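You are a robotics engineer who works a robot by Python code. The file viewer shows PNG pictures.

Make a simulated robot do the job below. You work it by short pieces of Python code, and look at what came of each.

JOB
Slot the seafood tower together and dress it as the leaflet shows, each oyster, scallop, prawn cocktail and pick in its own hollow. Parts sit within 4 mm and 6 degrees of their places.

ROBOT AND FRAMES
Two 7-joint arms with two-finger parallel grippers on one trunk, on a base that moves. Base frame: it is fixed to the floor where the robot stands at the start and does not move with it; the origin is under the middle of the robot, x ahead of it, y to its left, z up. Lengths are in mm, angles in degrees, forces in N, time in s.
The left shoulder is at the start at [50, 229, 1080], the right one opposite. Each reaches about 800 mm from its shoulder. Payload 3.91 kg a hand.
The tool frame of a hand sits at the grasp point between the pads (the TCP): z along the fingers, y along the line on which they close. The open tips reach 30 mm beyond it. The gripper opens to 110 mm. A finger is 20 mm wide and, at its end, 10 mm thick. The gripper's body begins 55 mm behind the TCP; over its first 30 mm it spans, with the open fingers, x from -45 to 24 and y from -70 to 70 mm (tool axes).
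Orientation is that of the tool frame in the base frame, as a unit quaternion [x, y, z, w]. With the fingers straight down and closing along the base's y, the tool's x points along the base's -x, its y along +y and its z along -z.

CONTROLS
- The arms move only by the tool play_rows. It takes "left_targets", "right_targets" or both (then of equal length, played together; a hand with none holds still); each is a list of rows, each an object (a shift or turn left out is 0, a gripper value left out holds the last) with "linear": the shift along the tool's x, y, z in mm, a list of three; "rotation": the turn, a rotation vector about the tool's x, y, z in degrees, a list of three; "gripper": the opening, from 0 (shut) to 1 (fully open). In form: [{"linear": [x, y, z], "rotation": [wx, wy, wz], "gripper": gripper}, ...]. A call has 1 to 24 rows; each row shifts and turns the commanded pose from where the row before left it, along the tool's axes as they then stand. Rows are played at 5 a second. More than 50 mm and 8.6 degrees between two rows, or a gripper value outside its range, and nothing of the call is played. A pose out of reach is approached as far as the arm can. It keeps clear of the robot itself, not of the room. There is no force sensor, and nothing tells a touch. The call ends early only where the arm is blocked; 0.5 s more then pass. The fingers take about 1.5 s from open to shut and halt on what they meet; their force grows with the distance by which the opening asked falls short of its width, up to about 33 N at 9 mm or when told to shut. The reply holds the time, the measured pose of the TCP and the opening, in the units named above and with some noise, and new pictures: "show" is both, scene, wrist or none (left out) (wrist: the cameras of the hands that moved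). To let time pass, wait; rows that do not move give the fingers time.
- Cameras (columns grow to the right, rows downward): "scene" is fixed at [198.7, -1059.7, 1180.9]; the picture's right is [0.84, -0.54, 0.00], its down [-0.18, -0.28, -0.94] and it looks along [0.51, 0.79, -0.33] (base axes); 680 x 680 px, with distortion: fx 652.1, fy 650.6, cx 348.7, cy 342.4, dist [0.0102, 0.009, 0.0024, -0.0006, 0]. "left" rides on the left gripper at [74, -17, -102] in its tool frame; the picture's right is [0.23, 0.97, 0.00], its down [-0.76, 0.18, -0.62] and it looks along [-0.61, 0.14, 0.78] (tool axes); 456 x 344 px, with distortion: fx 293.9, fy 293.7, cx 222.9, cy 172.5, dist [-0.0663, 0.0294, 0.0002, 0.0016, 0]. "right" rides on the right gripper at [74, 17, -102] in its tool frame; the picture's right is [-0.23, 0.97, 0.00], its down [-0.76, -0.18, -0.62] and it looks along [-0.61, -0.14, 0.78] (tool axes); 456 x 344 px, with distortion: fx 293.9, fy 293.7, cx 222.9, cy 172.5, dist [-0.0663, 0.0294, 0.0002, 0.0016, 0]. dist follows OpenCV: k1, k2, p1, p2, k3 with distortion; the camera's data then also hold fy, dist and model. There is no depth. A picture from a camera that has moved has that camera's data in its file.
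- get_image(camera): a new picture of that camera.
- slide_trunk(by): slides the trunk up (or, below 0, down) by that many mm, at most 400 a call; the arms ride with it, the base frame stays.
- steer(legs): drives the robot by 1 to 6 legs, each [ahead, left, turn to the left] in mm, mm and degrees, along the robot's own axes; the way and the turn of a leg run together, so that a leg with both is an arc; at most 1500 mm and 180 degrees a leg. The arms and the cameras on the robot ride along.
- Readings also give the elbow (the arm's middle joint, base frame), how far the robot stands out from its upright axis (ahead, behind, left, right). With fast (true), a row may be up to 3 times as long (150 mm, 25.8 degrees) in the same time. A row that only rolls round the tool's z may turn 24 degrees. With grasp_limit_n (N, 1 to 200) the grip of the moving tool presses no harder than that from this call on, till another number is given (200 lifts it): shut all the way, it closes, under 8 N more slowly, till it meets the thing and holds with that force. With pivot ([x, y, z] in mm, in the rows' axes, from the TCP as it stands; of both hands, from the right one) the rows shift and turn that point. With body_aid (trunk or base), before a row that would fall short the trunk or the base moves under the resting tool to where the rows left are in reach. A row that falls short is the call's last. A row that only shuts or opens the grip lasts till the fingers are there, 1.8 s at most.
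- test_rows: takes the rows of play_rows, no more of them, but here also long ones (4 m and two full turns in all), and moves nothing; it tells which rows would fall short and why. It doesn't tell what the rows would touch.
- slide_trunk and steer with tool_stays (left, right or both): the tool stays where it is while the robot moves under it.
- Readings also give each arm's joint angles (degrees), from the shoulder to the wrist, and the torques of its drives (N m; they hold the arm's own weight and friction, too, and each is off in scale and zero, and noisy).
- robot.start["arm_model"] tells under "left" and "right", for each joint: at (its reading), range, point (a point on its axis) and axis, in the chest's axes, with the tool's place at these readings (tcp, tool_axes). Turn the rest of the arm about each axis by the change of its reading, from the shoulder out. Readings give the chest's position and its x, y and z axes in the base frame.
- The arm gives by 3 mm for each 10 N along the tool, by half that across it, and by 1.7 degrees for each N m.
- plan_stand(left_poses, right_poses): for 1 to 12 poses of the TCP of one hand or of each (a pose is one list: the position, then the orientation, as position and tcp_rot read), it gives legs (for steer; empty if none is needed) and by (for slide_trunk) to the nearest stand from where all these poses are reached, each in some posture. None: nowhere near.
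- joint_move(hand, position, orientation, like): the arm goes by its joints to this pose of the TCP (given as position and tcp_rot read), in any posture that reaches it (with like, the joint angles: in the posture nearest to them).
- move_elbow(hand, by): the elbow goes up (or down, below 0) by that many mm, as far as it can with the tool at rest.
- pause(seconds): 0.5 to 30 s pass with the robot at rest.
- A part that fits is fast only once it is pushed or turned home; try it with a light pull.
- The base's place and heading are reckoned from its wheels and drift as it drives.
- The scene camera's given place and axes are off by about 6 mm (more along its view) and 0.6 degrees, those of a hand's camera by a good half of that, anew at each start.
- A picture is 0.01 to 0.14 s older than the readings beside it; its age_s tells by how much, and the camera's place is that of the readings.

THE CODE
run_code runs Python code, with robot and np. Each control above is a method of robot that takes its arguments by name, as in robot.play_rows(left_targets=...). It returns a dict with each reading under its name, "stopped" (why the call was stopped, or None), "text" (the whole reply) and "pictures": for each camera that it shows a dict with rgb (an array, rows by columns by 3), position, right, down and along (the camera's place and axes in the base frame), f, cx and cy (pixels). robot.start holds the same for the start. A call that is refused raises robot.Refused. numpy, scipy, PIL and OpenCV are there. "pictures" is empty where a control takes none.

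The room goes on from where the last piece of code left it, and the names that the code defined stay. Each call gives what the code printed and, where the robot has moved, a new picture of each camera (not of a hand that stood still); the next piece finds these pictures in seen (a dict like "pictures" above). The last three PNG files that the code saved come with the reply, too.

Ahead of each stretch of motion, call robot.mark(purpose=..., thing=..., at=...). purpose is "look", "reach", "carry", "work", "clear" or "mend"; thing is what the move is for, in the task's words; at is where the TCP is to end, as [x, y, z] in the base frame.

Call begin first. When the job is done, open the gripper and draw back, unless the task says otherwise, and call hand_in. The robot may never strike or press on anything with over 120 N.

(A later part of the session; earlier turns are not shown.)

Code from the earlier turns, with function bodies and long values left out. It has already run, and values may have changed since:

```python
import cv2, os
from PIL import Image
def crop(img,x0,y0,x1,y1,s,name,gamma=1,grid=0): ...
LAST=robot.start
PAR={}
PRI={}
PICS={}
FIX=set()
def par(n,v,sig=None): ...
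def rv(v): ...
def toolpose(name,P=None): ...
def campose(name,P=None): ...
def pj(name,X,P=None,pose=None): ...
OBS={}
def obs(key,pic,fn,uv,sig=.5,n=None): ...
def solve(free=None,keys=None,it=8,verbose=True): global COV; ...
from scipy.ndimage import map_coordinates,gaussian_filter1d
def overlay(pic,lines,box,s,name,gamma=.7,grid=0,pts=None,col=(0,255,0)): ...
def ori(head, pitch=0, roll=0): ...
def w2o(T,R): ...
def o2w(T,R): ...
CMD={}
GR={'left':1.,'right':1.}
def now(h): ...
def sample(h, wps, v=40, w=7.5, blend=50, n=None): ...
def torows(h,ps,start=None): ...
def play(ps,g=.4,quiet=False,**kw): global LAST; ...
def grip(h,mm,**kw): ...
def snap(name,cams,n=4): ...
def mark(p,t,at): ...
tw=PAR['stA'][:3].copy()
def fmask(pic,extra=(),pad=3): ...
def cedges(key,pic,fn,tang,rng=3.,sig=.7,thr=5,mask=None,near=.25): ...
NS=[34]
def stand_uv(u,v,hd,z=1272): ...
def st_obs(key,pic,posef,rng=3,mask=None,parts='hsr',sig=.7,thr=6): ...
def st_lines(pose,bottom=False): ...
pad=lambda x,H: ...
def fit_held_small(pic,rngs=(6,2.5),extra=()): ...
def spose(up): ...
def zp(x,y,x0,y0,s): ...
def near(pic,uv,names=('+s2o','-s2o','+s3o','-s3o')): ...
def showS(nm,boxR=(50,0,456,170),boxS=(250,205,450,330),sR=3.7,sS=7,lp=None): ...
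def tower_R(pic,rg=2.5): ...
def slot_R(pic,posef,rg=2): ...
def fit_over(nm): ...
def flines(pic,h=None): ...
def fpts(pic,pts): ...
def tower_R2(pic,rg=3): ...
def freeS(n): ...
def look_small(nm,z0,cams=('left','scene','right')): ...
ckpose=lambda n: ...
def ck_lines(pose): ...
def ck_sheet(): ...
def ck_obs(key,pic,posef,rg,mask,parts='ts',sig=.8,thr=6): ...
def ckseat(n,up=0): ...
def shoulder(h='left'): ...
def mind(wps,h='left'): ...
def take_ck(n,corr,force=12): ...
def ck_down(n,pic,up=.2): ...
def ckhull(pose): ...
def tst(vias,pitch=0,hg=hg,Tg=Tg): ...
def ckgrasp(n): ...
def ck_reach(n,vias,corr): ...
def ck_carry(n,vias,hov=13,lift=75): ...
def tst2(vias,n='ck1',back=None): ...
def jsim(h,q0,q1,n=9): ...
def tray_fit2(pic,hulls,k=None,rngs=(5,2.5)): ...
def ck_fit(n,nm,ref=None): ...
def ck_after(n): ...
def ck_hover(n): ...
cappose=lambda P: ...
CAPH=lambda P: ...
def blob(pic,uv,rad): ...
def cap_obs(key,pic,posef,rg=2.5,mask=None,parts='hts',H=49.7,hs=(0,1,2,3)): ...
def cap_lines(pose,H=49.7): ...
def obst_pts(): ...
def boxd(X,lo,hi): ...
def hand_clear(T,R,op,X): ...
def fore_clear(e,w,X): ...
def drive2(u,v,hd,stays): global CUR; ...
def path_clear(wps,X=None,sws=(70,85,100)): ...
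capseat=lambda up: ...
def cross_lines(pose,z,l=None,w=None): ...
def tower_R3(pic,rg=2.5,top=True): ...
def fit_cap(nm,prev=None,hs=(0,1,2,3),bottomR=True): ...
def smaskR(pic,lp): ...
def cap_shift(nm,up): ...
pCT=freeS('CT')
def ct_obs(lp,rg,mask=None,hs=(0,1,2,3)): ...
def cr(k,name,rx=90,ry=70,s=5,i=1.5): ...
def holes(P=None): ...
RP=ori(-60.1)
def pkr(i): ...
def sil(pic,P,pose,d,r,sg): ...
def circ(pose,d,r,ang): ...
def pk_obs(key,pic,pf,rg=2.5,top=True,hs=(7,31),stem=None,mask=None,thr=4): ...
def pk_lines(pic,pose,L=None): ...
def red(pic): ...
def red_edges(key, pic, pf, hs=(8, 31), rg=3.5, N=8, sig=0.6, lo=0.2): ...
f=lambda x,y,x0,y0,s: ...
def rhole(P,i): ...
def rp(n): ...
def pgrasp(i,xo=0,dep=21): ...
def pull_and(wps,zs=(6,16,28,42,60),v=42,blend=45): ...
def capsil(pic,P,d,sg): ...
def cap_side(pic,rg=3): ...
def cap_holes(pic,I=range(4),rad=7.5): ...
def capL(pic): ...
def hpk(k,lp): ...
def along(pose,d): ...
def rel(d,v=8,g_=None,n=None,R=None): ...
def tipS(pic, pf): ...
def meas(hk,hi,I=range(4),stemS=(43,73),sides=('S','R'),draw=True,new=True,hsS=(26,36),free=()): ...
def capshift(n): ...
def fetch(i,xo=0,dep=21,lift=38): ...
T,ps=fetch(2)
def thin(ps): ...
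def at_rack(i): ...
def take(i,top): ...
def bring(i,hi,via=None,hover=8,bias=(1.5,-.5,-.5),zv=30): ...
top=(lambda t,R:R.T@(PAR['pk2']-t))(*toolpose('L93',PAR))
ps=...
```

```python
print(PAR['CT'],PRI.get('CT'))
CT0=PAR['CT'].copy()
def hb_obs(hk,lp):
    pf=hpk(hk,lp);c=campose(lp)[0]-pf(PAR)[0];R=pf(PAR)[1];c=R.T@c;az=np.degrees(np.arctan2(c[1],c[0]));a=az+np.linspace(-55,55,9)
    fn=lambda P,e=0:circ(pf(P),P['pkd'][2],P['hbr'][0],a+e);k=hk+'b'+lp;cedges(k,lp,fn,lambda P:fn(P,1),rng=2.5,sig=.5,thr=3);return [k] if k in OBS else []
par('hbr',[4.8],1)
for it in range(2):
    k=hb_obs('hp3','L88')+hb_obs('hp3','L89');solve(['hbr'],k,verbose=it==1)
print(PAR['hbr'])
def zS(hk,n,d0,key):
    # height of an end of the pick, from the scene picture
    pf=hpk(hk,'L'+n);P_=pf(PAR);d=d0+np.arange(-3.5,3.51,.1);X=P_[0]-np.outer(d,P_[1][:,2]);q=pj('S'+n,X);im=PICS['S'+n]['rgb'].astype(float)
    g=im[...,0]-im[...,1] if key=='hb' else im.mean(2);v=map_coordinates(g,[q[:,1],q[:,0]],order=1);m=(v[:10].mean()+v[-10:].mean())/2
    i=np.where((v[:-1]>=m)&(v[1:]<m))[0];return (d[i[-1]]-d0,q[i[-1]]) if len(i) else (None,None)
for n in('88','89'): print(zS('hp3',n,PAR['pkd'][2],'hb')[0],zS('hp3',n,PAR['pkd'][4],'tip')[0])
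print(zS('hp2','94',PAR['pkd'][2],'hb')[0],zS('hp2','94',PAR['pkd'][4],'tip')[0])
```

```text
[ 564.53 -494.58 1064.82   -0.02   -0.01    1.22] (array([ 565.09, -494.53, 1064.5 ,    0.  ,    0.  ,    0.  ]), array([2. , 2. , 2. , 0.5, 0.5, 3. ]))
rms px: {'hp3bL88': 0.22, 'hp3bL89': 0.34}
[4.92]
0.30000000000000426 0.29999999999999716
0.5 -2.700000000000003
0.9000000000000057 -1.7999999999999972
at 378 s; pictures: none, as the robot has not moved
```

```python
FIX.add('hbr') if isinstance(FIX,set) else FIX.append('hbr')
def meas2(hk,hi,I,stemS=(43,73),sides='SR',hsS=(28,36),new=True,hbS=True,box=(150,20,280,175)):
    if new: NS[0]+=1;snap(str(NS[0]),['left','scene','right'])
    n=str(NS[0]);lp='L'+n;pf=hpk(hk,lp);PRI['p_'+lp]=(np.zeros(6),np.array([1.5,1.5,1.,.12,.12,.12]))
    PRI['CT']=(CT0.copy(),np.array([.5,.5,.15,.1,.1,2.]))
    for k in [k for k in OBS if k.startswith(hk) and k.endswith(n)]: del OBS[k]
    kL=cap_holes(lp,I);solve(['p_'+lp],kL,verbose=False);kL=cap_holes(lp,I)
    kS=cap_side('S'+n,2);solve(['p_'+lp,'CT'],kL+kS,verbose=False)
    if 'R' in sides:
        for rg in (3,2): kR=cap_side('R'+n,rg)+tower_R3('R'+n,rg,top=False);solve(['p_R'+n],kR,verbose=False)
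    for it in range(3):
        ks=[]
        for c in sides: ks+=pk_obs(hk,c+n,pf,rg=1.8,top=False,hs=hsS if c=='S' else None,stem=stemS,thr=2.2)
        for k in ks:
            if 'R' in k: OBS[k]['sig']=1.
        ks+=pk_obs(hk,lp,pf,rg=1.5,top=True,hs=None,stem=(55,min(74,stemS[1])) if stemS[1]>56 else None,thr=2.5)+hb_obs(hk,lp)
        if hbS:
            dd,q=zS(hk,n,PAR['pkd'][2],'hb')
            if dd is not None: obs(hk+'zS'+n,'S'+n,lambda P:along(pf(P),P['pkd'][2]+.4),q,.3,np.array([[0,1.]]));ks.append(hk+'zS'+n)
        solve([hk,'p_'+lp,'CT'],kL+kS+ks,verbose=1.3 if it==2 else False)
    P_=pf(PAR);tip=along(P_,PAR['pkd'][4]);e=tip-holes()[hi]
    print(hk,PAR[hk],'pL',PAR['p_'+lp],'CT',PAR['CT'],'\n tip-hole',e,'in tool',RP.T@e,'axis deg',np.degrees(P_[1][:2,2]))
    a=overlay(lp,pk_lines(lp,P_)+capL(lp)[3:],box,780/(box[3]-box[1]),None);b=overlay('S'+n,pk_lines('S'+n,P_)+capL('S'+n)[3:],(300,135,372,265),6,None)
    c=np.rot90(overlay('R'+n,pk_lines('R'+n,P_)+capL('R'+n)[3:],(60,65,190,140),6,None),-1);Image.fromarray(np.hstack([a[:779],b[:779],c[:779]])).save('a.png')
    return e
e=meas2('hp2',0,(0,1,3),sides='S',new=False)
```

```text
rms px: {}
hp2 [ 0.9  -0.15  1.06  0.    1.45] pL [-0.96 -1.39 -0.83 -0.01  0.01 -0.01] CT [ 565.08 -494.75 1064.85   -0.02    0.      0.89] 
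 tip-hole [-0.59 -0.57  9.3 ] in tool [-0.2 -0.8 -9.3] axis deg [ 0.77 -1.32]
at 378 s; pictures: a.png
```

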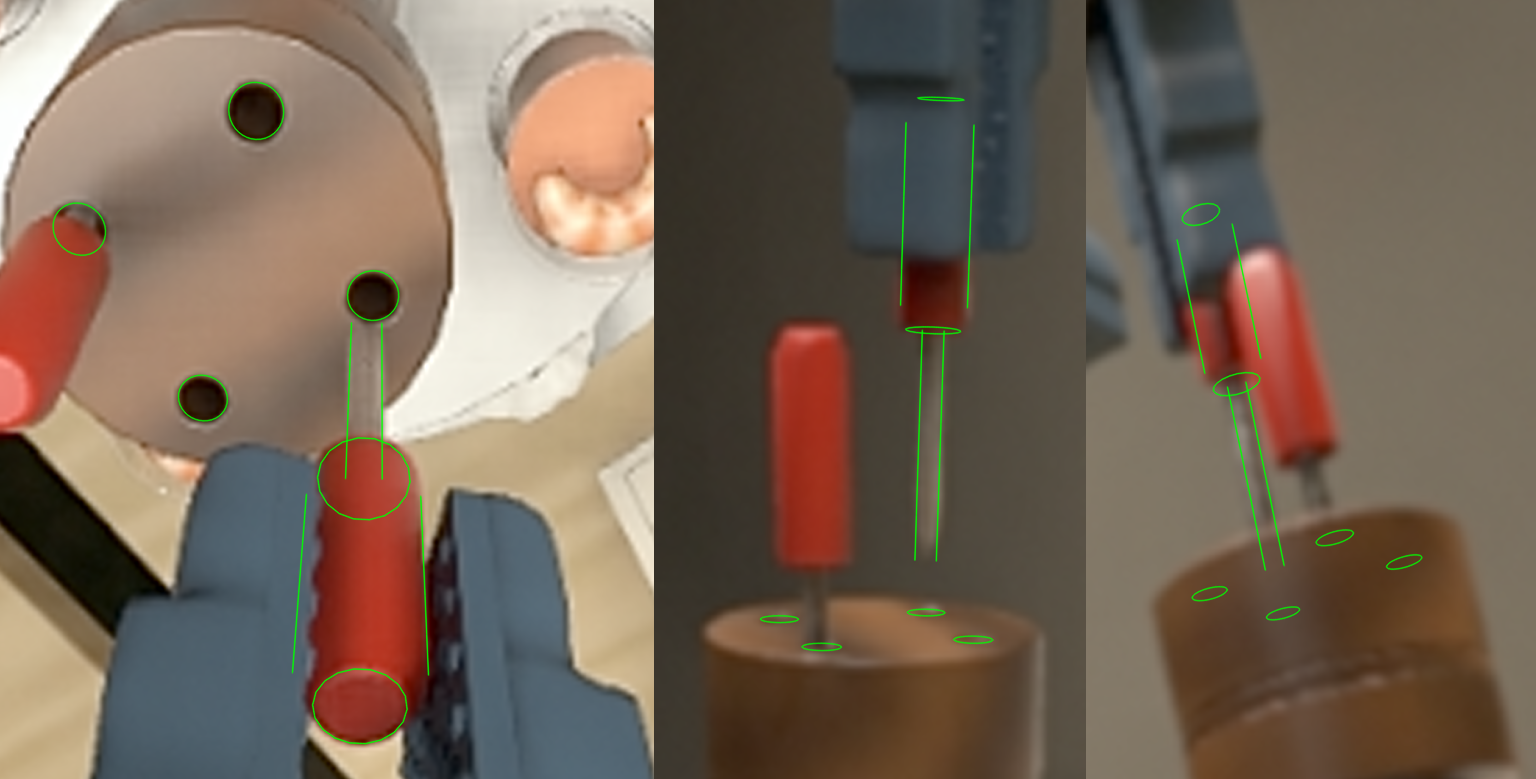

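```python
def insert(c,h,depth=24.8):
    k=CMD['left'];D=h+depth;zs=[2.5,5.5,h-.5,h+3,h+7,h+11.5,h+16,h+20,h+23,D];zs=[z for j,z in enumerate(zs) if j==0 or z>zs[j-1]+1]
    co=w2o(now('left')[0]+np.r_[c,0],RP)[0]-k[0]
    return play({'left':[(k[0]+co*min(1,z/5.)-[0,0,z],k[1],0.) for z in zs]},g=0)
insert([.2,1.1],9.3)
e=meas2('hp2',0,(1,),stemS=(41,50),sides='S');print(capshift(NS[0]))
```

```text
t 380.7 stopped None
left world [ 582.29 -485.08 1121.1 ] meas-cmd [-1.03  0.97  1.95] [ 0.06 -0.03 -0.04] w 11.2 
  q [89.3, 32.5, -82.1, 89.2, 89.4, -97.5, 44.2] elbow [633.5, -199.3, 1272.7] 
  tq [14.07, 0.29, 5.45, -0.12, 0.09, 0.42, -0.19] chest [136.3, -211.0, 1271.4]
L95 cam-tcp [-1.93  1.06  0.35] [ 0.2  -0.04 -0.02]
R95 cam-tcp [ 0.88  3.57 -0.45] [-0.02  0.11 -0.02]
rms px: {'hp2s-1S95': 0.97}
hp2 [ 0.2  -0.07  1.64  0.08  2.87] pL [-1.38 -2.65 -0.56 -0.03 -0.    0.02] CT [ 565.08 -494.79 1064.71   -0.03    0.      2.76] 
 tip-hole [ -1.64   0.04 -24.3 ] in tool [ 0.85 -1.4  24.3 ] axis deg [ 1.51 -2.46]
[0.1, 0.08, 0.18]
at 381 s; pictures: scene, left, a.png
```

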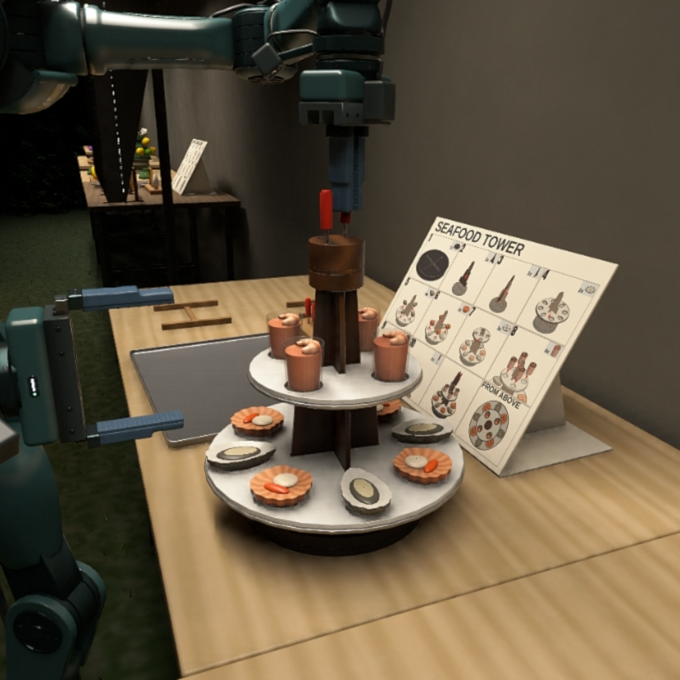

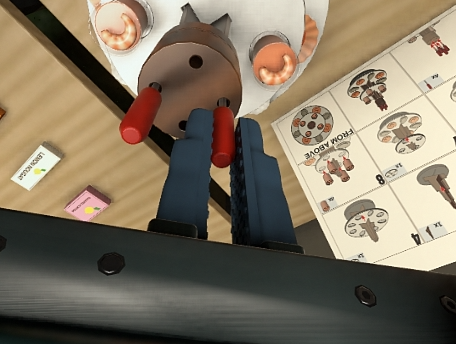

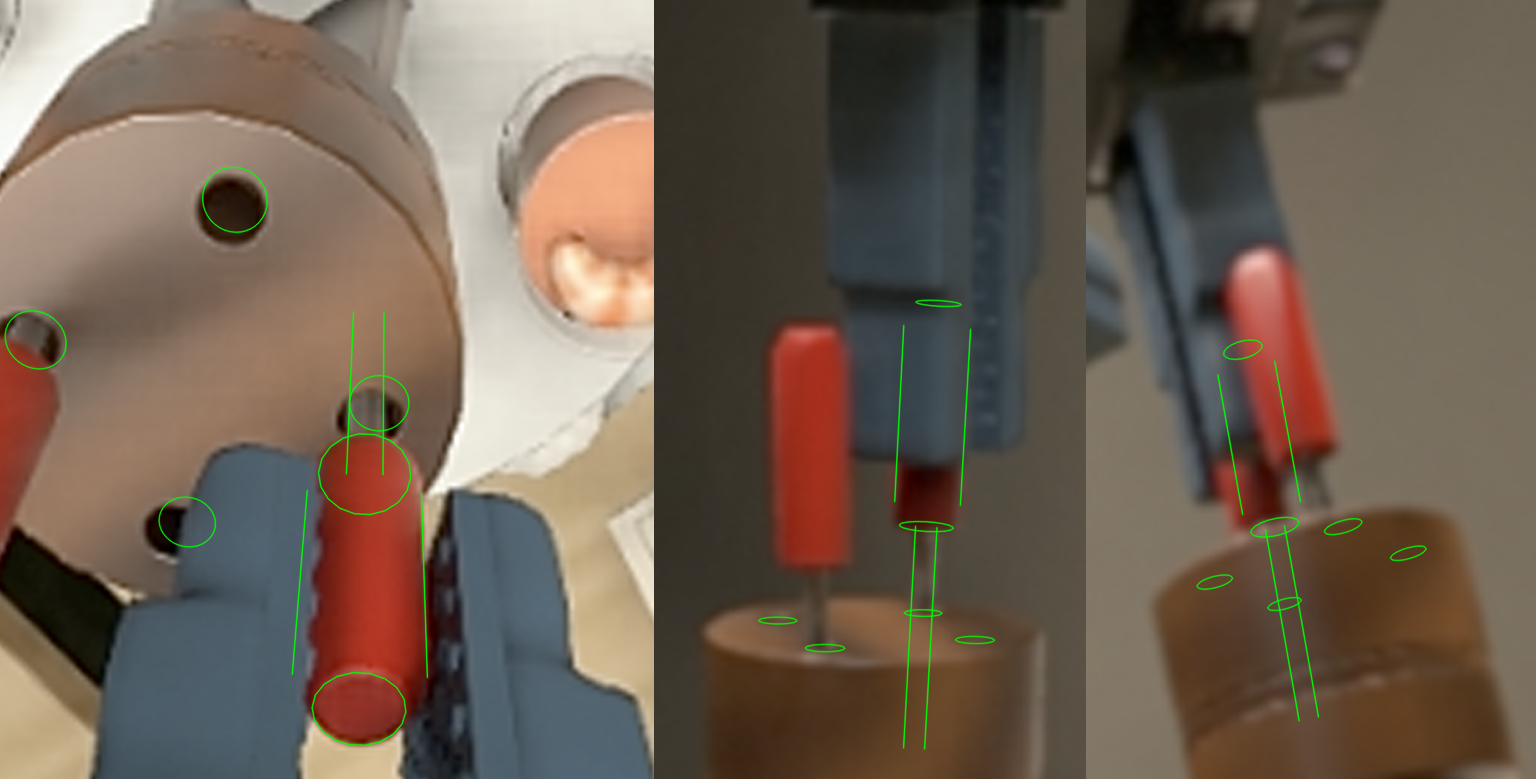

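```python
PAR['CT'][:]=[565.08,-494.75,1064.85,-.02,0,.89];CT0=PAR['CT'].copy()
mark('clear','pick',now('left')[0]+[0,0,45]);grip('left',24,g=0,quiet=True)
NS[0]+=1;snap(str(NS[0]),['left','scene','right']);n=str(NS[0])
a=crop(PICS['L'+n],110,30,280,185,5,None,.7);b=crop(PICS['S'+n],300,135,372,264,6,None,.7,grid=10);Image.fromarray(np.hstack([a[:770],b[:770]])).save('b.png')
print(LAST['left_gripper_width'],pj('S'+n,[holes()[0]+[0,0,z] for z in (0,13.2)]))
T,ps=fetch(1,xo=3,dep=19.5);ps=thin(ps);print(len(ps),T,robot.test_rows(left_targets=torows('left',ps[:24]))['text'])
```

```text
L96 cam-tcp [-1.83  1.38  0.84] [ 0.08 -0.02  0.1 ]
R96 cam-tcp [ 0.88  3.57 -0.45] [-0.02  0.11 -0.01]
24.1 [[344.86 236.59]
 [344.98 224.15]]
24 [828.89  -1.08 842.9 ] every row is in reach
at 382 s; pictures: scene, left, b.png
```

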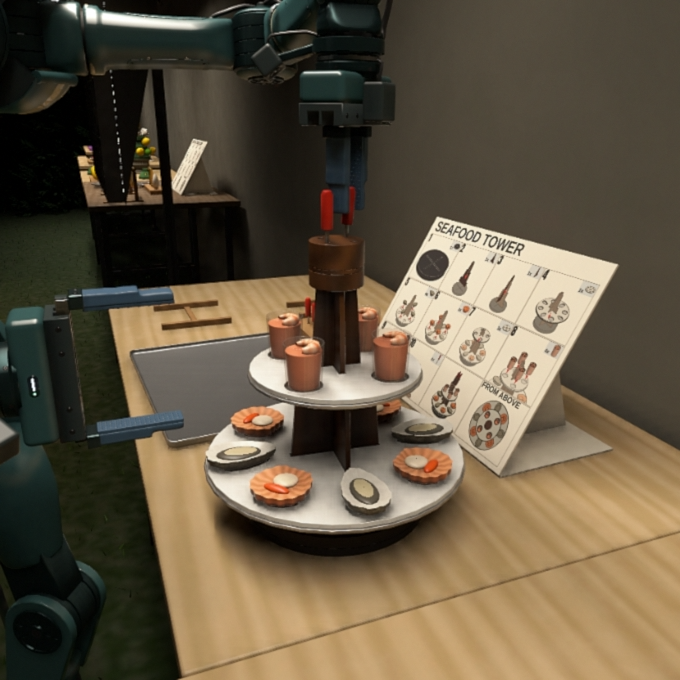

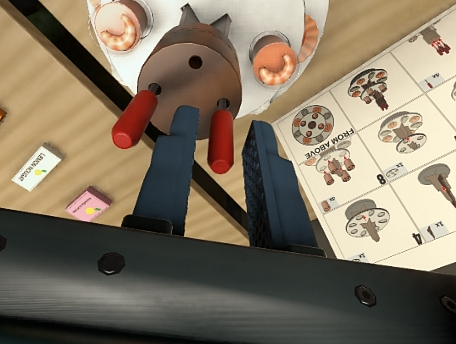

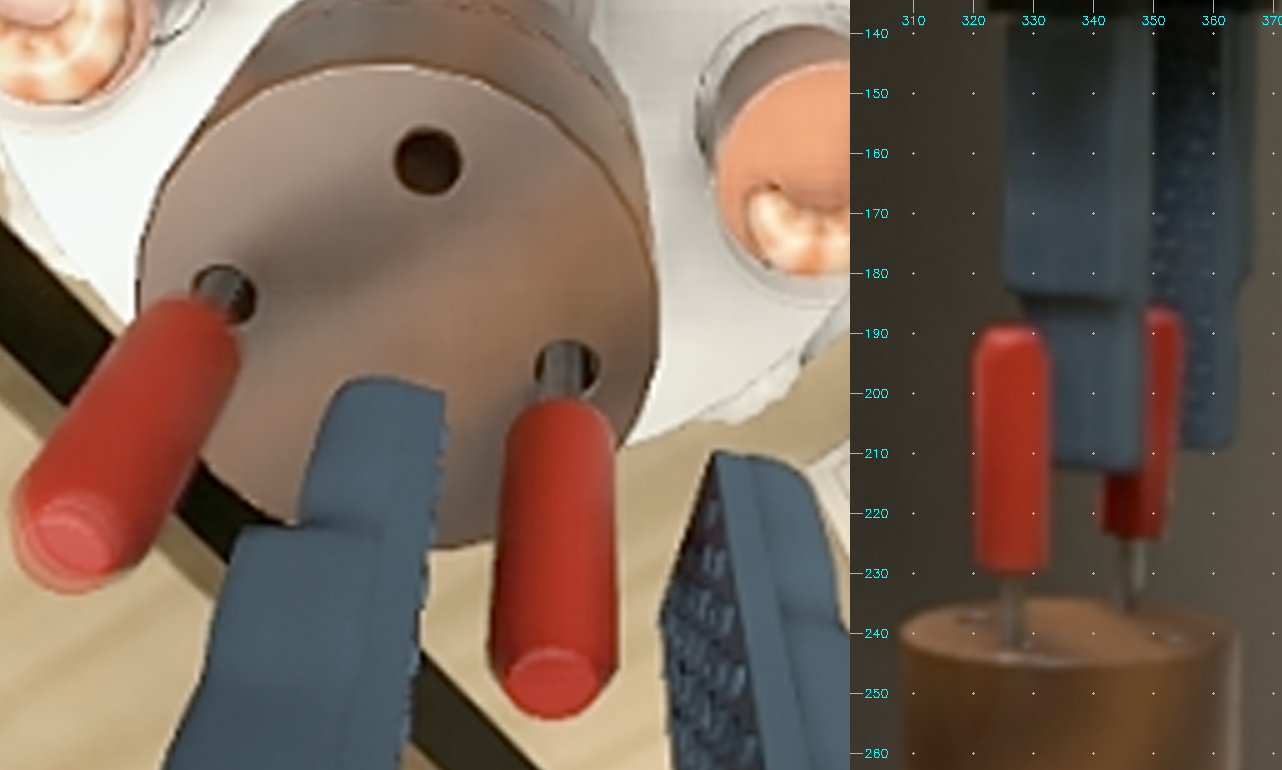

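```python
def spk(k): return lambda P:(P[k][:3]+rv([P[k][3],P[k][4],0])[:,2]*P['pkd'][4],rv([P[k][3],P[k][4],0]))
def lean(k,hi):
    P_=spk(k)(PAR);a=P_[1][:,2];h=holes()[hi];tip=PAR[k][:3]
    print(k,'lean %.1f deg towards %.0f'%(np.degrees(np.arccos(a[2])),np.degrees(np.arctan2(a[1],a[0]))),'tip',tip-h,'rim',(tip+a*26.5-h)[:2],'mid',(tip+a*39-h)[:2],'top',P_[0]-h)
snap('97',['left','scene','right']);NS[0]=97;n='97';lp='L97'
PRI['p_'+lp]=(np.zeros(6),np.array([1.5,1.5,1.,.12,.12,.12]))
def cap_top(pic,rg=2.5,mask=None,hs=(0,1,2,3)):
    ks=[];a=np.arange(0,360,10.);fn=lambda P,e=0:circ(pCT(P),0,28.9,a+e);cedges('ctp'+pic,pic,fn,lambda P:fn(P,1),rng=rg,mask=mask,sig=.8,thr=5);ks.append('ctp'+pic)
    for i in hs:
        a2=np.arange(0,360,30.);fn=lambda P,e=0,i=i:circ((holes(P)[i],np.eye(3)),0,3.3,a2+e);k='che%d'%i+pic;cedges(k,pic,fn,lambda P,fn=fn:fn(P,1),rng=rg,mask=mask,sig=.4,thr=5);ks.append(k)
    return [k for k in ks if k in OBS]
def redmask(pic,pad=2):
    m=(red(pic)>.3)&(PICS[pic]['rgb'][...,0].astype(float)>1.9*PICS[pic]['rgb'][...,1]);return cv2.dilate(m.astype(np.uint8),np.ones((2*pad+1,2*pad+1),np.uint8))>0
m=fmask(lp);print(type(m),getattr(m,'dtype',None),getattr(m,'shape',None),m[300,200] if hasattr(m,'shape') else '',m[20,200] if hasattr(m,'shape') else '')
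```

```text
L97 cam-tcp [-1.83  1.38  0.84] [ 0.08 -0.02  0.1 ]
R97 cam-tcp [ 0.88  3.57 -0.45] [-0.02  0.11 -0.01]
<class 'function'> None None
at 382 s; pictures: none, as the robot has not moved
```

```python
print(m(np.array([[200,300.],[200,20]])))
def mk(pic,extra=None):
    rm=redmask(pic);f=fmask(pic) if pic[0]!='S' else None
    def g(uv):
        uv=np.reshape(uv,(-1,2));i=np.clip(np.round(uv[:,1]).astype(int),0,rm.shape[0]-1);j=np.clip(np.round(uv[:,0]).astype(int),0,rm.shape[1]-1);return ~rm[i,j]&(f(uv) if f else True)
    return g
try: print(m(np.array([200,300.])))
except Exception as ex: print(ex)
```

```text
Traceback (most recent call last):
  File "code202", line 1, in <module>
    print(m(np.array([[200,300.],[200,20]])))
          ~^^^^^^^^^^^^^^^^^^^^^^^^^^^^^^^^^
TypeError: fmask.<locals>.<lambda>() missing 1 required positional argument: 'y'
at 382 s; pictures: none, as the robot has not moved
```

```python
print(m(200,300),m(200,20));OKV=bool(m(200,20))
def mk(pic):
    rm=redmask(pic);f=fmask(pic) if pic[0]!='S' else None
    def g(x,y):
        i=int(np.clip(round(y),0,rm.shape[0]-1));j=int(np.clip(round(x),0,rm.shape[1]-1));ok=(not rm[i,j]) and (f is None or bool(f(x,y))==OKV);return ok if OKV else not ok
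    return g
for rg in (4,2.5,2):
    kL=cap_top(lp,rg,mk(lp),hs=(1,));solve(['p_'+lp],kL,verbose=rg==2)
kS=cap_side('S'+n,2);solve(['p_'+lp,'CT'],kL+kS);print(PAR['CT'],PAR['p_'+lp])
for rg in (3,2): kR=cap_side('R'+n,rg)+tower_R3('R'+n,rg,top=False);solve(['p_R'+n],kR,verbose=False)
par('q2',np.r_[holes()[2]-[0,0,26.6],0,0],[1.2,1.2,1,4,4]);par('q0',np.r_[holes()[0]-[0,0,26.6],1.5,3],[1.2,1.2,1,4,4])
obs('q2t'+lp,lp,lambda P:spk('q2')(P)[0],(110+68/5-.5,30+543/5-.5),1.);obs('q0t'+lp,lp,lambda P:spk('q0')(P)[0],(110+552/5-.5,30+680/5-.5),1.)
solve(['q2','q0'],['q2t'+lp,'q0t'+lp],verbose=False)
for it in range(4):
    ks=pk_obs('q2',lp,spk('q2'),rg=3 if it<2 else 2,hs=(9,34))+pk_obs('q0',lp,spk('q0'),rg=3 if it<2 else 2,hs=(9,34))+pk_obs('q2','S'+n,spk('q2'),rg=2,top=False,hs=(9,35),stem=(41,48),thr=2)+pk_obs('q0','S'+n,spk('q0'),rg=2,top=False,hs=(29,36),stem=(41,48),thr=2)+pk_obs('q2','R'+n,spk('q2'),rg=2,top=False,hs=(9,35),thr=2)
    solve(['q2','q0'],ks,verbose=it==3)
lean('q2',2);lean('q0',0)
Ls=lambda p:pk_lines(p,spk('q2')(PAR),52)+pk_lines(p,spk('q0')(PAR),52)+capL(p)[3:]
a=overlay(lp,Ls(lp)+capL(lp)[:1],(105,30,275,185),5,None);b=overlay('S'+n,Ls('S'+n),(305,170,370,256),9,None);c=np.rot90(overlay('R'+n,Ls('R'+n),(80,75,166,130),9,None),-1);Image.fromarray(np.hstack([a[:770],b[:770],c[:770]])).save('a.png')
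```

```text
False True
rms px: {'ctpL97': 0.66, 'che1L97': 0.41}
rms px: {'ctpL97': 0.66, 'che1L97': 0.41, 'cs1S97': 0.13, 'cs-1S97': 0.62, 'cstS97': 0.46}
[ 565.1  -494.8  1064.82   -0.03   -0.      0.83] [-1.41 -0.99 -0.24 -0.01  0.    0.  ]
rms px: {'q2h1L97': 0.52, 'q2h-1L97': 0.36, 'q2tL97': 0.27, 'q0h1L97': 0.08, 'q0h-1L97': 0.13, 'q0tL97': 0.49, 'q2h1S97': 0.39, 'q2h-1S97': 0.18, 'q2s1S97': 0.37, 'q2s-1S97': 0.36, 'q0h1S97': 0.15, 'q0h-1S97': 0.72, 'q0s1S97': 1.16, 'q0s-1S97': 0.24, 'q2h1R97': 0.13, 'q2h-1R97': 0.2}
q2 lean 2.9 deg towards -126 tip [ -0.25   0.99 -24.82] rim [-1.02 -0.08] mid [-1.39 -0.58] top [-2.54 -2.18 53.5 ]
q0 lean 1.5 deg towards -70 tip [  1.07  -1.45 -24.12] rim [ 1.3  -2.08] mid [ 1.41 -2.38] top [ 1.75 -3.32 54.27]
at 382 s; pictures: a.png
```

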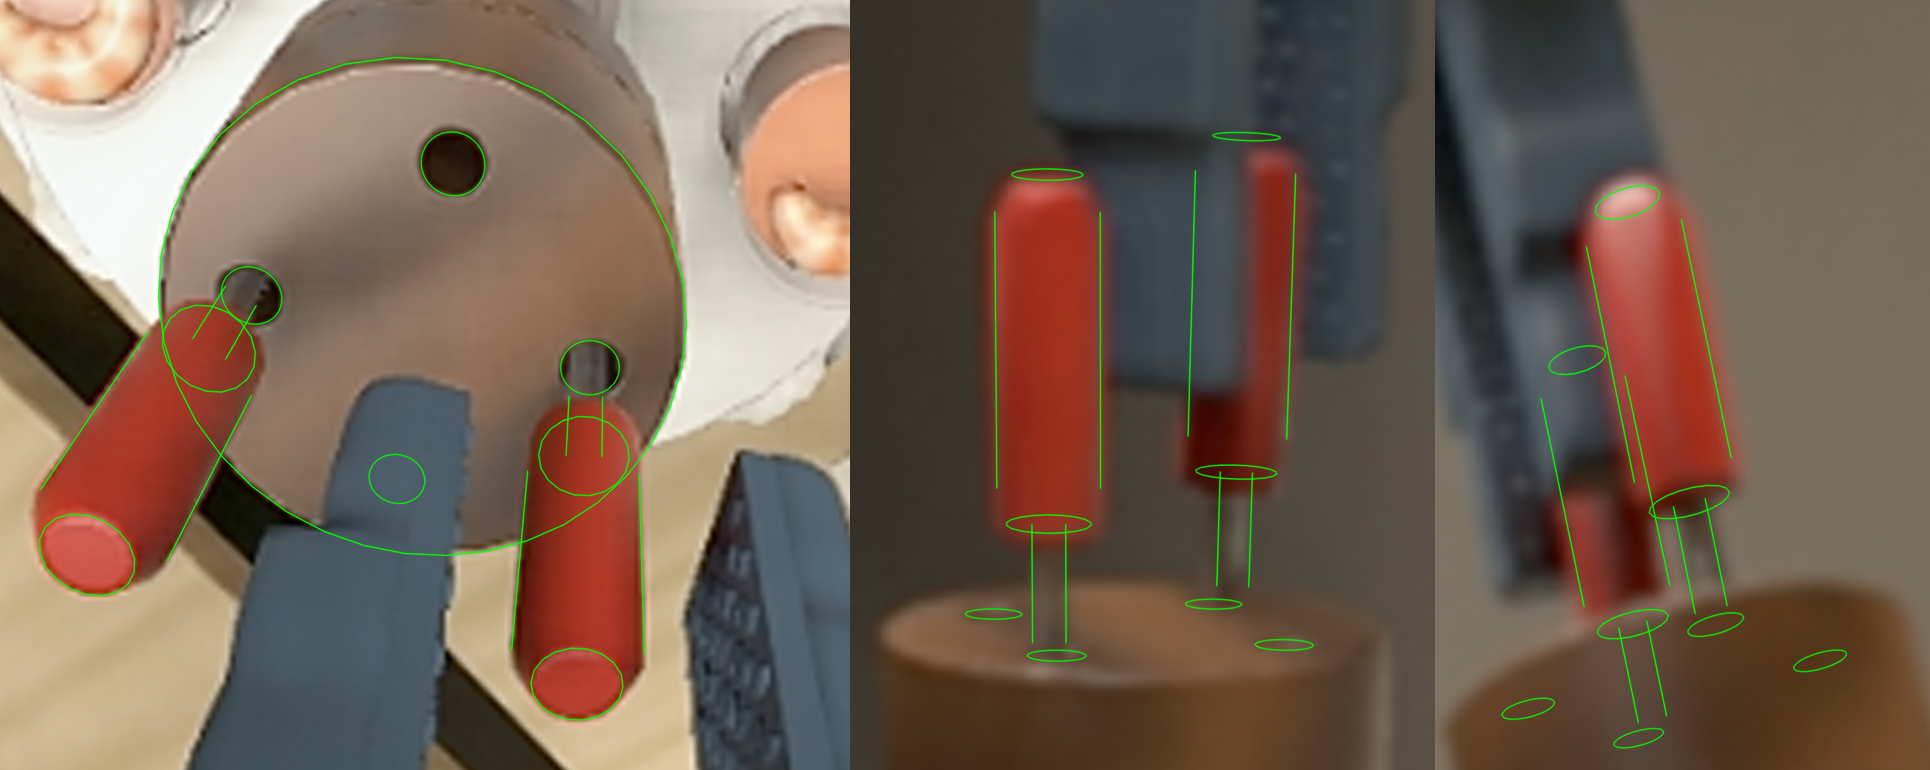

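```python
PAR['pkd'][2]=40;PAR['pkd'][4]=80;PAR['pkd'][3]=2.0
def seat_pk(k,hi,tilt=(0,0)): par(k,np.r_[holes()[hi]-[0,0,26.6],tilt],[.9,.9,.2,4,4])
seat_pk('q2',2,(2,-2));seat_pk('q0',0,(3,2));PRI['q2'][0][3:]=0;PRI['q0'][0][3:]=0
solve(['q2','q0'],['q2t'+lp,'q0t'+lp],verbose=False) if False else None
def rb(k,pic):
    pf=spk(k);c=pf(PAR)[1].T@(campose(pic)[0]-pf(PAR)[0]);a=np.degrees(np.arctan2(c[1],c[0]))+np.linspace(-55,55,9)
    fn=lambda P,e=0:circ(pf(P),P['pkd'][2],5.2,a+e);key=k+'b'+pic;cedges(key,pic,fn,lambda P:fn(P,1),rng=2.5,sig=.7,thr=3);return [key] if key in OBS else []
for it in range(4):
    rg=3 if it<2 else 2
    ks=pk_obs('q2',lp,spk('q2'),rg=rg,hs=(9,34))+pk_obs('q0',lp,spk('q0'),rg=rg,hs=(9,34))+pk_obs('q2','S'+n,spk('q2'),rg=2,top=False,hs=(9,35),stem=(42,48),thr=2)+pk_obs('q2','R'+n,spk('q2'),rg=2,top=False,hs=(9,35),thr=2)+rb('q2',lp)+rb('q0',lp)
    ks+=[k for k in pk_obs('q0','S'+n,spk('q0'),rg=2,top=False,hs=(9,37),thr=2) if pj('S'+n,OBS[k]['fn'](PAR))[:,0].mean()>348]
    solve(['q2','q0'],ks,verbose=it==3)
lean('q2',2);lean('q0',0)
a=overlay(lp,Ls(lp)+capL(lp)[:1],(105,30,275,185),5,None);b=overlay('S'+n,Ls('S'+n),(305,170,370,256),9,None);c=np.rot90(overlay('R'+n,Ls('R'+n),(80,75,166,130),9,None),-1);Image.fromarray(np.hstack([a[:770],b[:770],c[:770]])).save('a.png')
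```

```text
rms px: {'q2h1L97': 0.51, 'q2h-1L97': 0.39, 'q2tL97': 0.26, 'q0h1L97': 0.1, 'q0h-1L97': 0.19, 'q0tL97': 0.51, 'q2h1S97': 0.41, 'q2h-1S97': 0.09, 'q2s1S97': 0.14, 'q2s-1S97': 0.02, 'q2h1R97': 0.27, 'q2h-1R97': 0.12, 'q2bL97': 0.45, 'q0bL97': 0.32, 'q0h-1S97': 0.48}
q2 lean 2.5 deg towards -133 tip [ -0.11   0.43 -26.35] rim [-0.92 -0.42] mid [-1.3  -0.83] top [-2.55 -2.15 53.57]
q0 lean 3.4 deg towards -59 tip [ -0.17   0.14 -26.54] rim [ 0.64 -1.2 ] mid [ 1.03 -1.84] top [ 2.28 -3.92 53.32]
at 382 s; pictures: a.png
```

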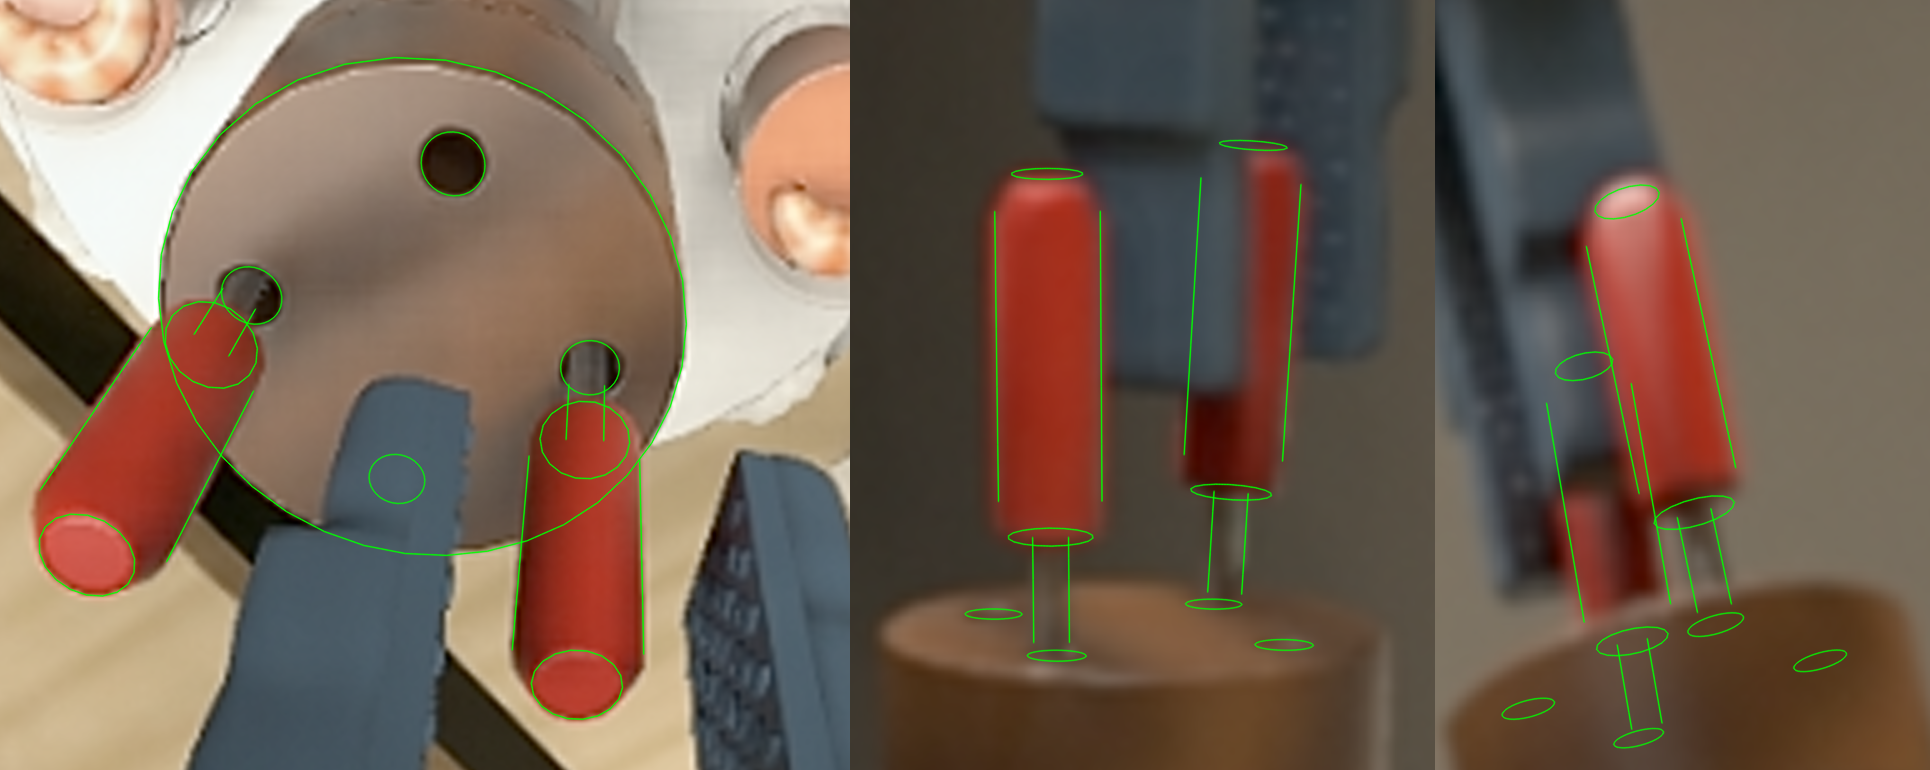

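```python
T,ps=fetch(1,xo=3.8,dep=18.5);ps=thin(ps);t=robot.test_rows(left_targets=torows('left',ps[:24]))['text'];print(len(ps),T,t)
if 'every' in t and len(ps)<=24:
    mark('reach','pick',T);play({'left':ps});at_rack(1)
```

```text
24 [829.29  -1.78 843.9 ] every row is in reach
t 386.9 stopped None
left world [832.65  -3.04 844.3 ] meas-cmd [ 3.34 -1.31  0.4 ] [-0.14  0.22 -0.33] w 29.9 
  q [60.7, 79.3, -106.0, 59.7, 111.5, -49.4, -39.7] elbow [607.8, 56.0, 1224.8] 
  tq [5.99, 6.22, 3.49, -2.34, 0.17, 0.47, -0.18] chest [136.5, -209.9, 1267.2]
L98 cam-tcp [-0.14  0.4  -2.05] [0.01 0.07 0.08]
p [-0.75 -0.67 -1.52 -0.01 -0.02  0.18] top in tool [ 7.24 -3.36  6.39] hole in tool [ 8.21 -0.02 60.96]
at 387 s; pictures: scene, left, a.png
```

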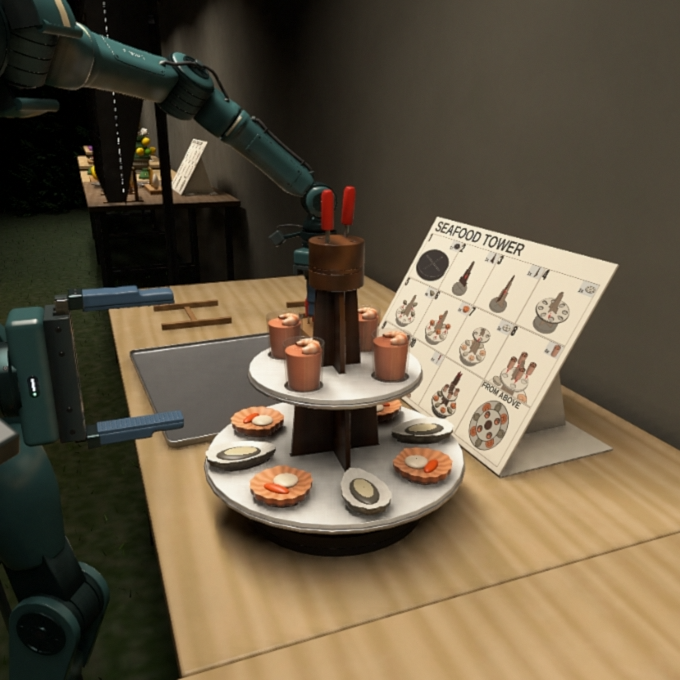

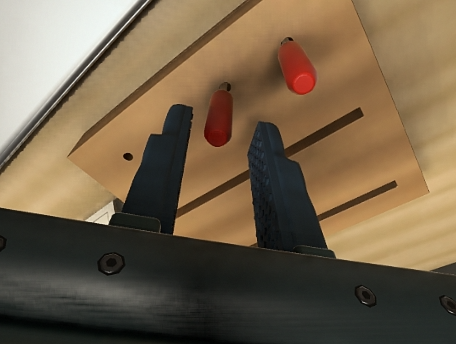

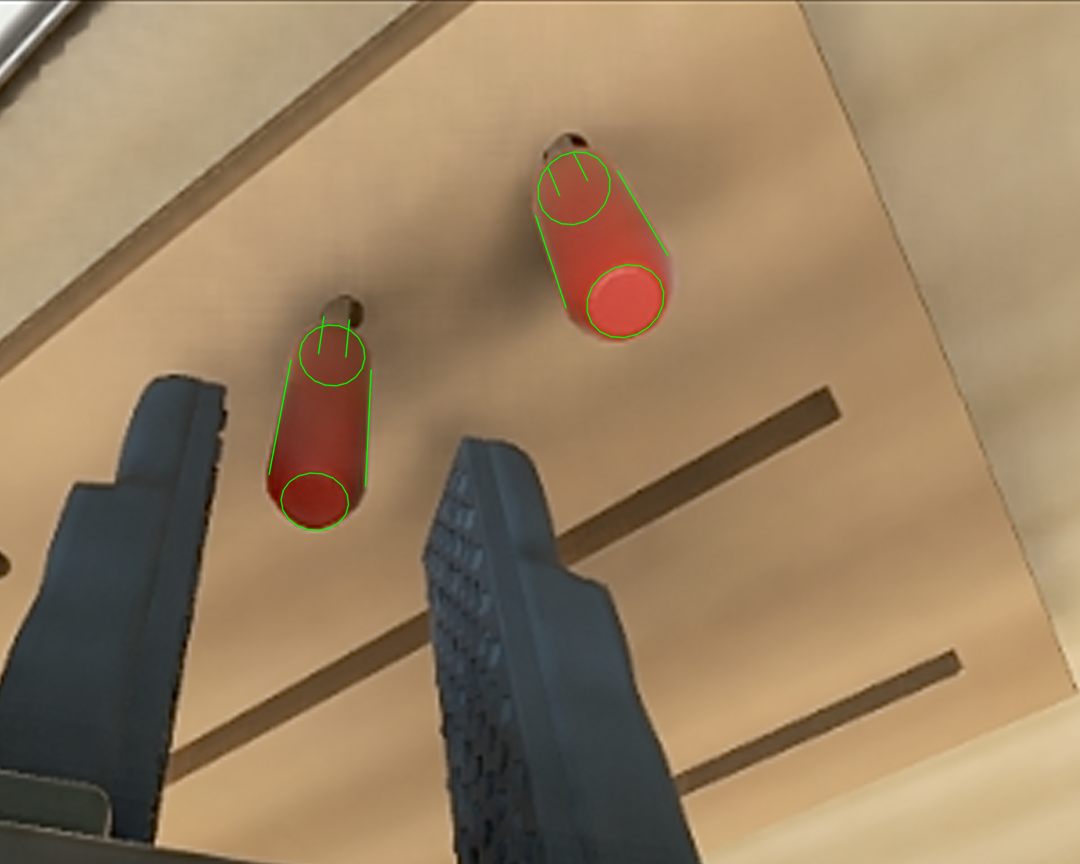

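```python
k=CMD['left'];p1=k[0]+k[1]@[2.3,0,0]
play({'left':[(p1,k[1],30/110),(p1,k[1],0.)]},g=0,grasp_limit_n=8)
print(LAST['left_gripper_width'])
NS[0]+=1;snap(str(NS[0]),['left']);n='L%d'%NS[0];PRI['p_'+n]=(np.zeros(6),np.array([1.5,1.5,.8,.1,.1,.1]))
for it in range(3): ks=pk_obs('pk0',n,pkr(0),rg=3.5 if it==0 else 2,top=True,hs=(8,32));solve(['p_'+n],ks,verbose=False)
t,R=toolpose(n,PAR);top=R.T@(PAR['pk1']-t);print(top,R.T@(rhole(PAR,1)-t))
par('hp1',[top[0],0,top[2],.1,1.1],[1.5,.3,1.2,.6,1.5])
overlay(n,pk_lines(n,hpk('hp1',n)(PAR),54)+pk_lines(n,pkr(0)(PAR),54),(150,20,340,190),5,'a.png')
```

```text
t 388.8 stopped None
left world [831.54  -1.95 844.1 ] meas-cmd [ 2.02 -1.7   0.04] [ 0.02  0.07 -0.2 ] w 10.9 
  q [60.6, 79.7, -105.9, 60.4, 111.2, -49.1, -39.4] elbow [608.8, 56.8, 1227.5] 
  tq [6.86, 7.25, 3.28, -1.49, 0.13, 0.28, -0.11] chest [136.6, -209.9, 1267.1]
10.9
L99 cam-tcp [-0.61 -0.87 -1.1 ] [-0.04  0.03  0.13]
[ 4.88 -2.18  6.04] [ 5.77  1.01 60.62]
at 389 s; pictures: scene, left, a.png
```

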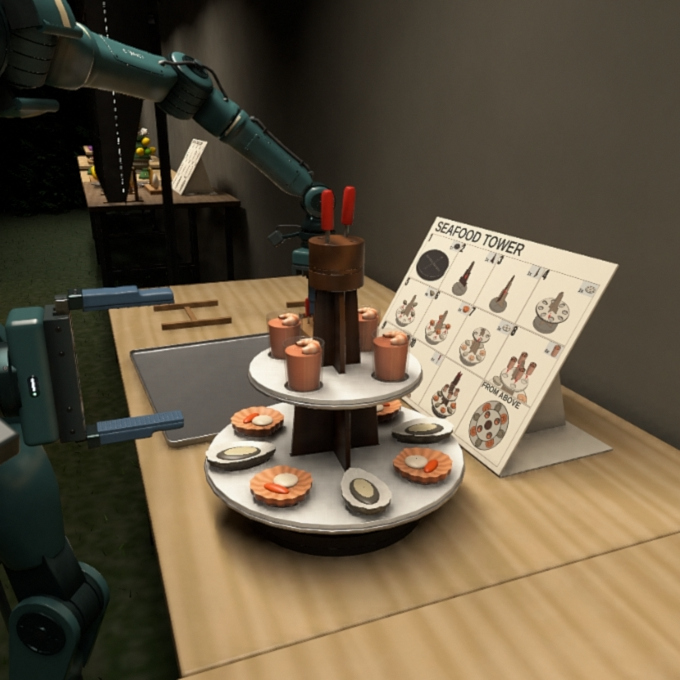

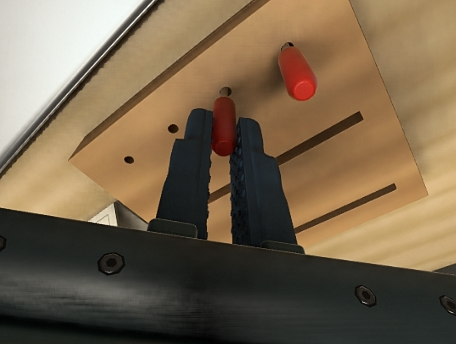

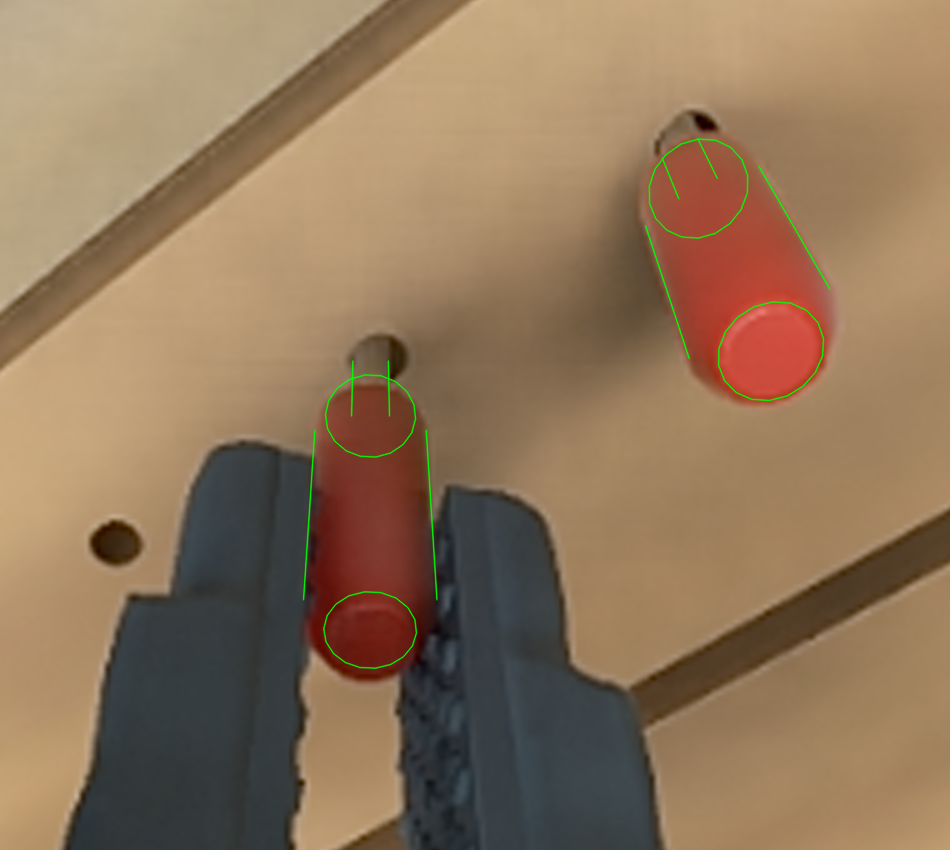

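```python
def bring2(i,hi,Rt,vias,hover=8,bias=(1.,0,-.5),zv=30):
    g=PAR['hp%d'%i];tipT=g[:3]+rv([g[3],g[4],0])@np.array([0,0,PAR['pkd'][4]])
    h=holes()[hi];H=h+[0,0,hover]-Rt@tipT+np.array(bias);T0=now('left')[0]
    ps=pull_and([(T0+[0,0,105],RP)]+[(H+np.r_[v,zv],Rt) for v in vias]+[(H+[0,0,zv],Rt)],zs=(7,18,32,52),v=46,blend=35)
    Ho=w2o(H,Rt)[0];ps+=[(Ho+[0,0,z],ps[-1][1],0.) for z in (zv*.5,zv*.17,0)]
    tips=[];Wp=[o2w(p[0],p[1]) for p in ps]
    for a,b in zip(Wp[:-1],Wp[1:]): tips+=[(1-s)*(a[0]+a[1]@tipT)+s*(b[0]+b[1]@tipT) for s in np.linspace(0,1,10)]
    tips=np.array(tips)
    for q in PLK: 
        tp=spk(q)(PAR)[0];lo=tips[tips[:,2]<tp[2]+8];print(q,'min dist',np.linalg.norm(lo[:,:2]-tp[:2],axis=1).min().round(1))
    print('lowest tip over cap',tips[np.linalg.norm(tips[:,:2]-tw[:2],axis=1)<110][:,2].min())
    return H,ps
PLK=['q2','q0'];PAR['hp1'][0]=4.4;R3=ori(-68)
H,ps=bring2(1,3,R3,[(75,20),(42,-18)]);print(len(ps),H,np.round([o2w(p[0],p[1])[0] for p in ps[-10:]]))
t=robot.test_rows(left_targets=torows('left',ps[:24]))['text'];print(t)
```

```text
q2 min dist 29.9
q0 min dist 23.6
lowest tip over cap 1072.3245994155689
24 [ 577.82 -516.8  1158.35] [[ 698. -368. 1126.]
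 [ 685. -407. 1145.]
 [ 671. -446. 1164.]
 [ 656. -485. 1182.]
 [ 632. -521. 1188.]
 [ 595. -524. 1188.]
 [ 578. -517. 1188.]
 [ 578. -517. 1173.]
 [ 578. -517. 1163.]
 [ 578. -517. 1158.]]
every row is in reach
at 389 s; pictures: scene
```

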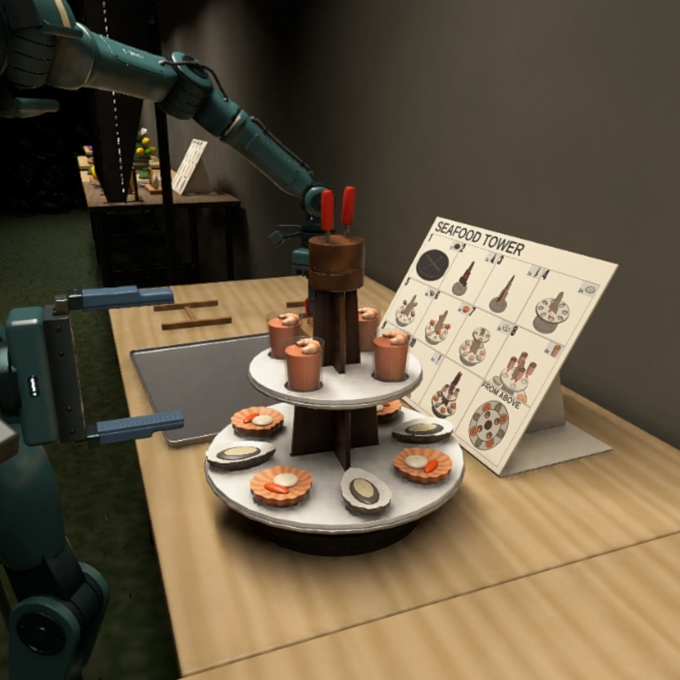

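```python
mark('carry','pick',H-[0,0,33]);play({'left':ps})
NS[0]+=1;snap(str(NS[0]),['left','scene','right']);n=str(NS[0]);lp='L'+n
def regall(n,hs):
    lp='L'+n;PRI['p_'+lp]=(np.zeros(6),np.array([1.5,1.5,1.,.12,.12,.12]));PRI['CT']=(CT0.copy(),np.array([.4,.4,.15,.1,.1,1.5]))
    for rg in (4,2.5): kL=cap_top(lp,rg,mk(lp),hs=hs);solve(['p_'+lp],kL,verbose=False)
    kL=cap_top(lp,2,mk(lp),hs=hs);kS=[k for k in cap_side('S'+n,2) if not k.startswith('cst')];solve(['p_'+lp,'CT'],kL+kS,verbose=1.3)
    for rg in (3,2): kR=cap_side('R'+n,rg)+tower_R3('R'+n,rg,top=False);solve(['p_R'+n],kR,verbose=False)
    print('CT',PAR['CT'],'pL',PAR['p_'+lp]);return kL+kS
def draw3(n,Lf,box=(150,20,290,175)):
    lp='L'+n;a=overlay(lp,Lf(lp),box,780/(box[3]-box[1]),None);b=overlay('S'+n,Lf('S'+n),(303,150,375,255),7.43,None)
    c=np.rot90(overlay('R'+n,Lf('R'+n),(70,60,175,140),7.43,None),-1);Image.fromarray(np.hstack([a[:778],b[:778],c[:778]])).save('a.png')
kc=regall(n,(1,3));pf=hpk('hp1',lp);draw3(n,lambda p:pk_lines(p,pf(PAR))+capL(p)[3:])
```

```text
t 393.9 stopped None
left world [ 579.59 -516.63 1156.9 ] meas-cmd [ 1.77  0.14 -1.45] [ 0.03 -0.16 -0.15] w 10.9 
  q [93.3, 26.1, -81.0, 80.8, 91.2, -100.8, 34.5] elbow [622.5, -229.5, 1288.2] 
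  tq [15.16, 0.06, 5.57, -0.57, 0.05, 0.4, -0.12] chest [137.3, -210.3, 1269.3]
L100 cam-tcp [-0.    0.32 -0.48] [-0.   -0.05  0.03]
R100 cam-tcp [ 0.88  3.57 -0.45] [-0.03  0.12 -0.02]
rms px: {'cs-1S100': 0.77}
CT [ 565.15 -494.71 1064.84   -0.02    0.      0.98] pL [-1.17 -0.33  0.37 -0.01  0.01  0.  ]
at 394 s; pictures: scene, left, a.png
```

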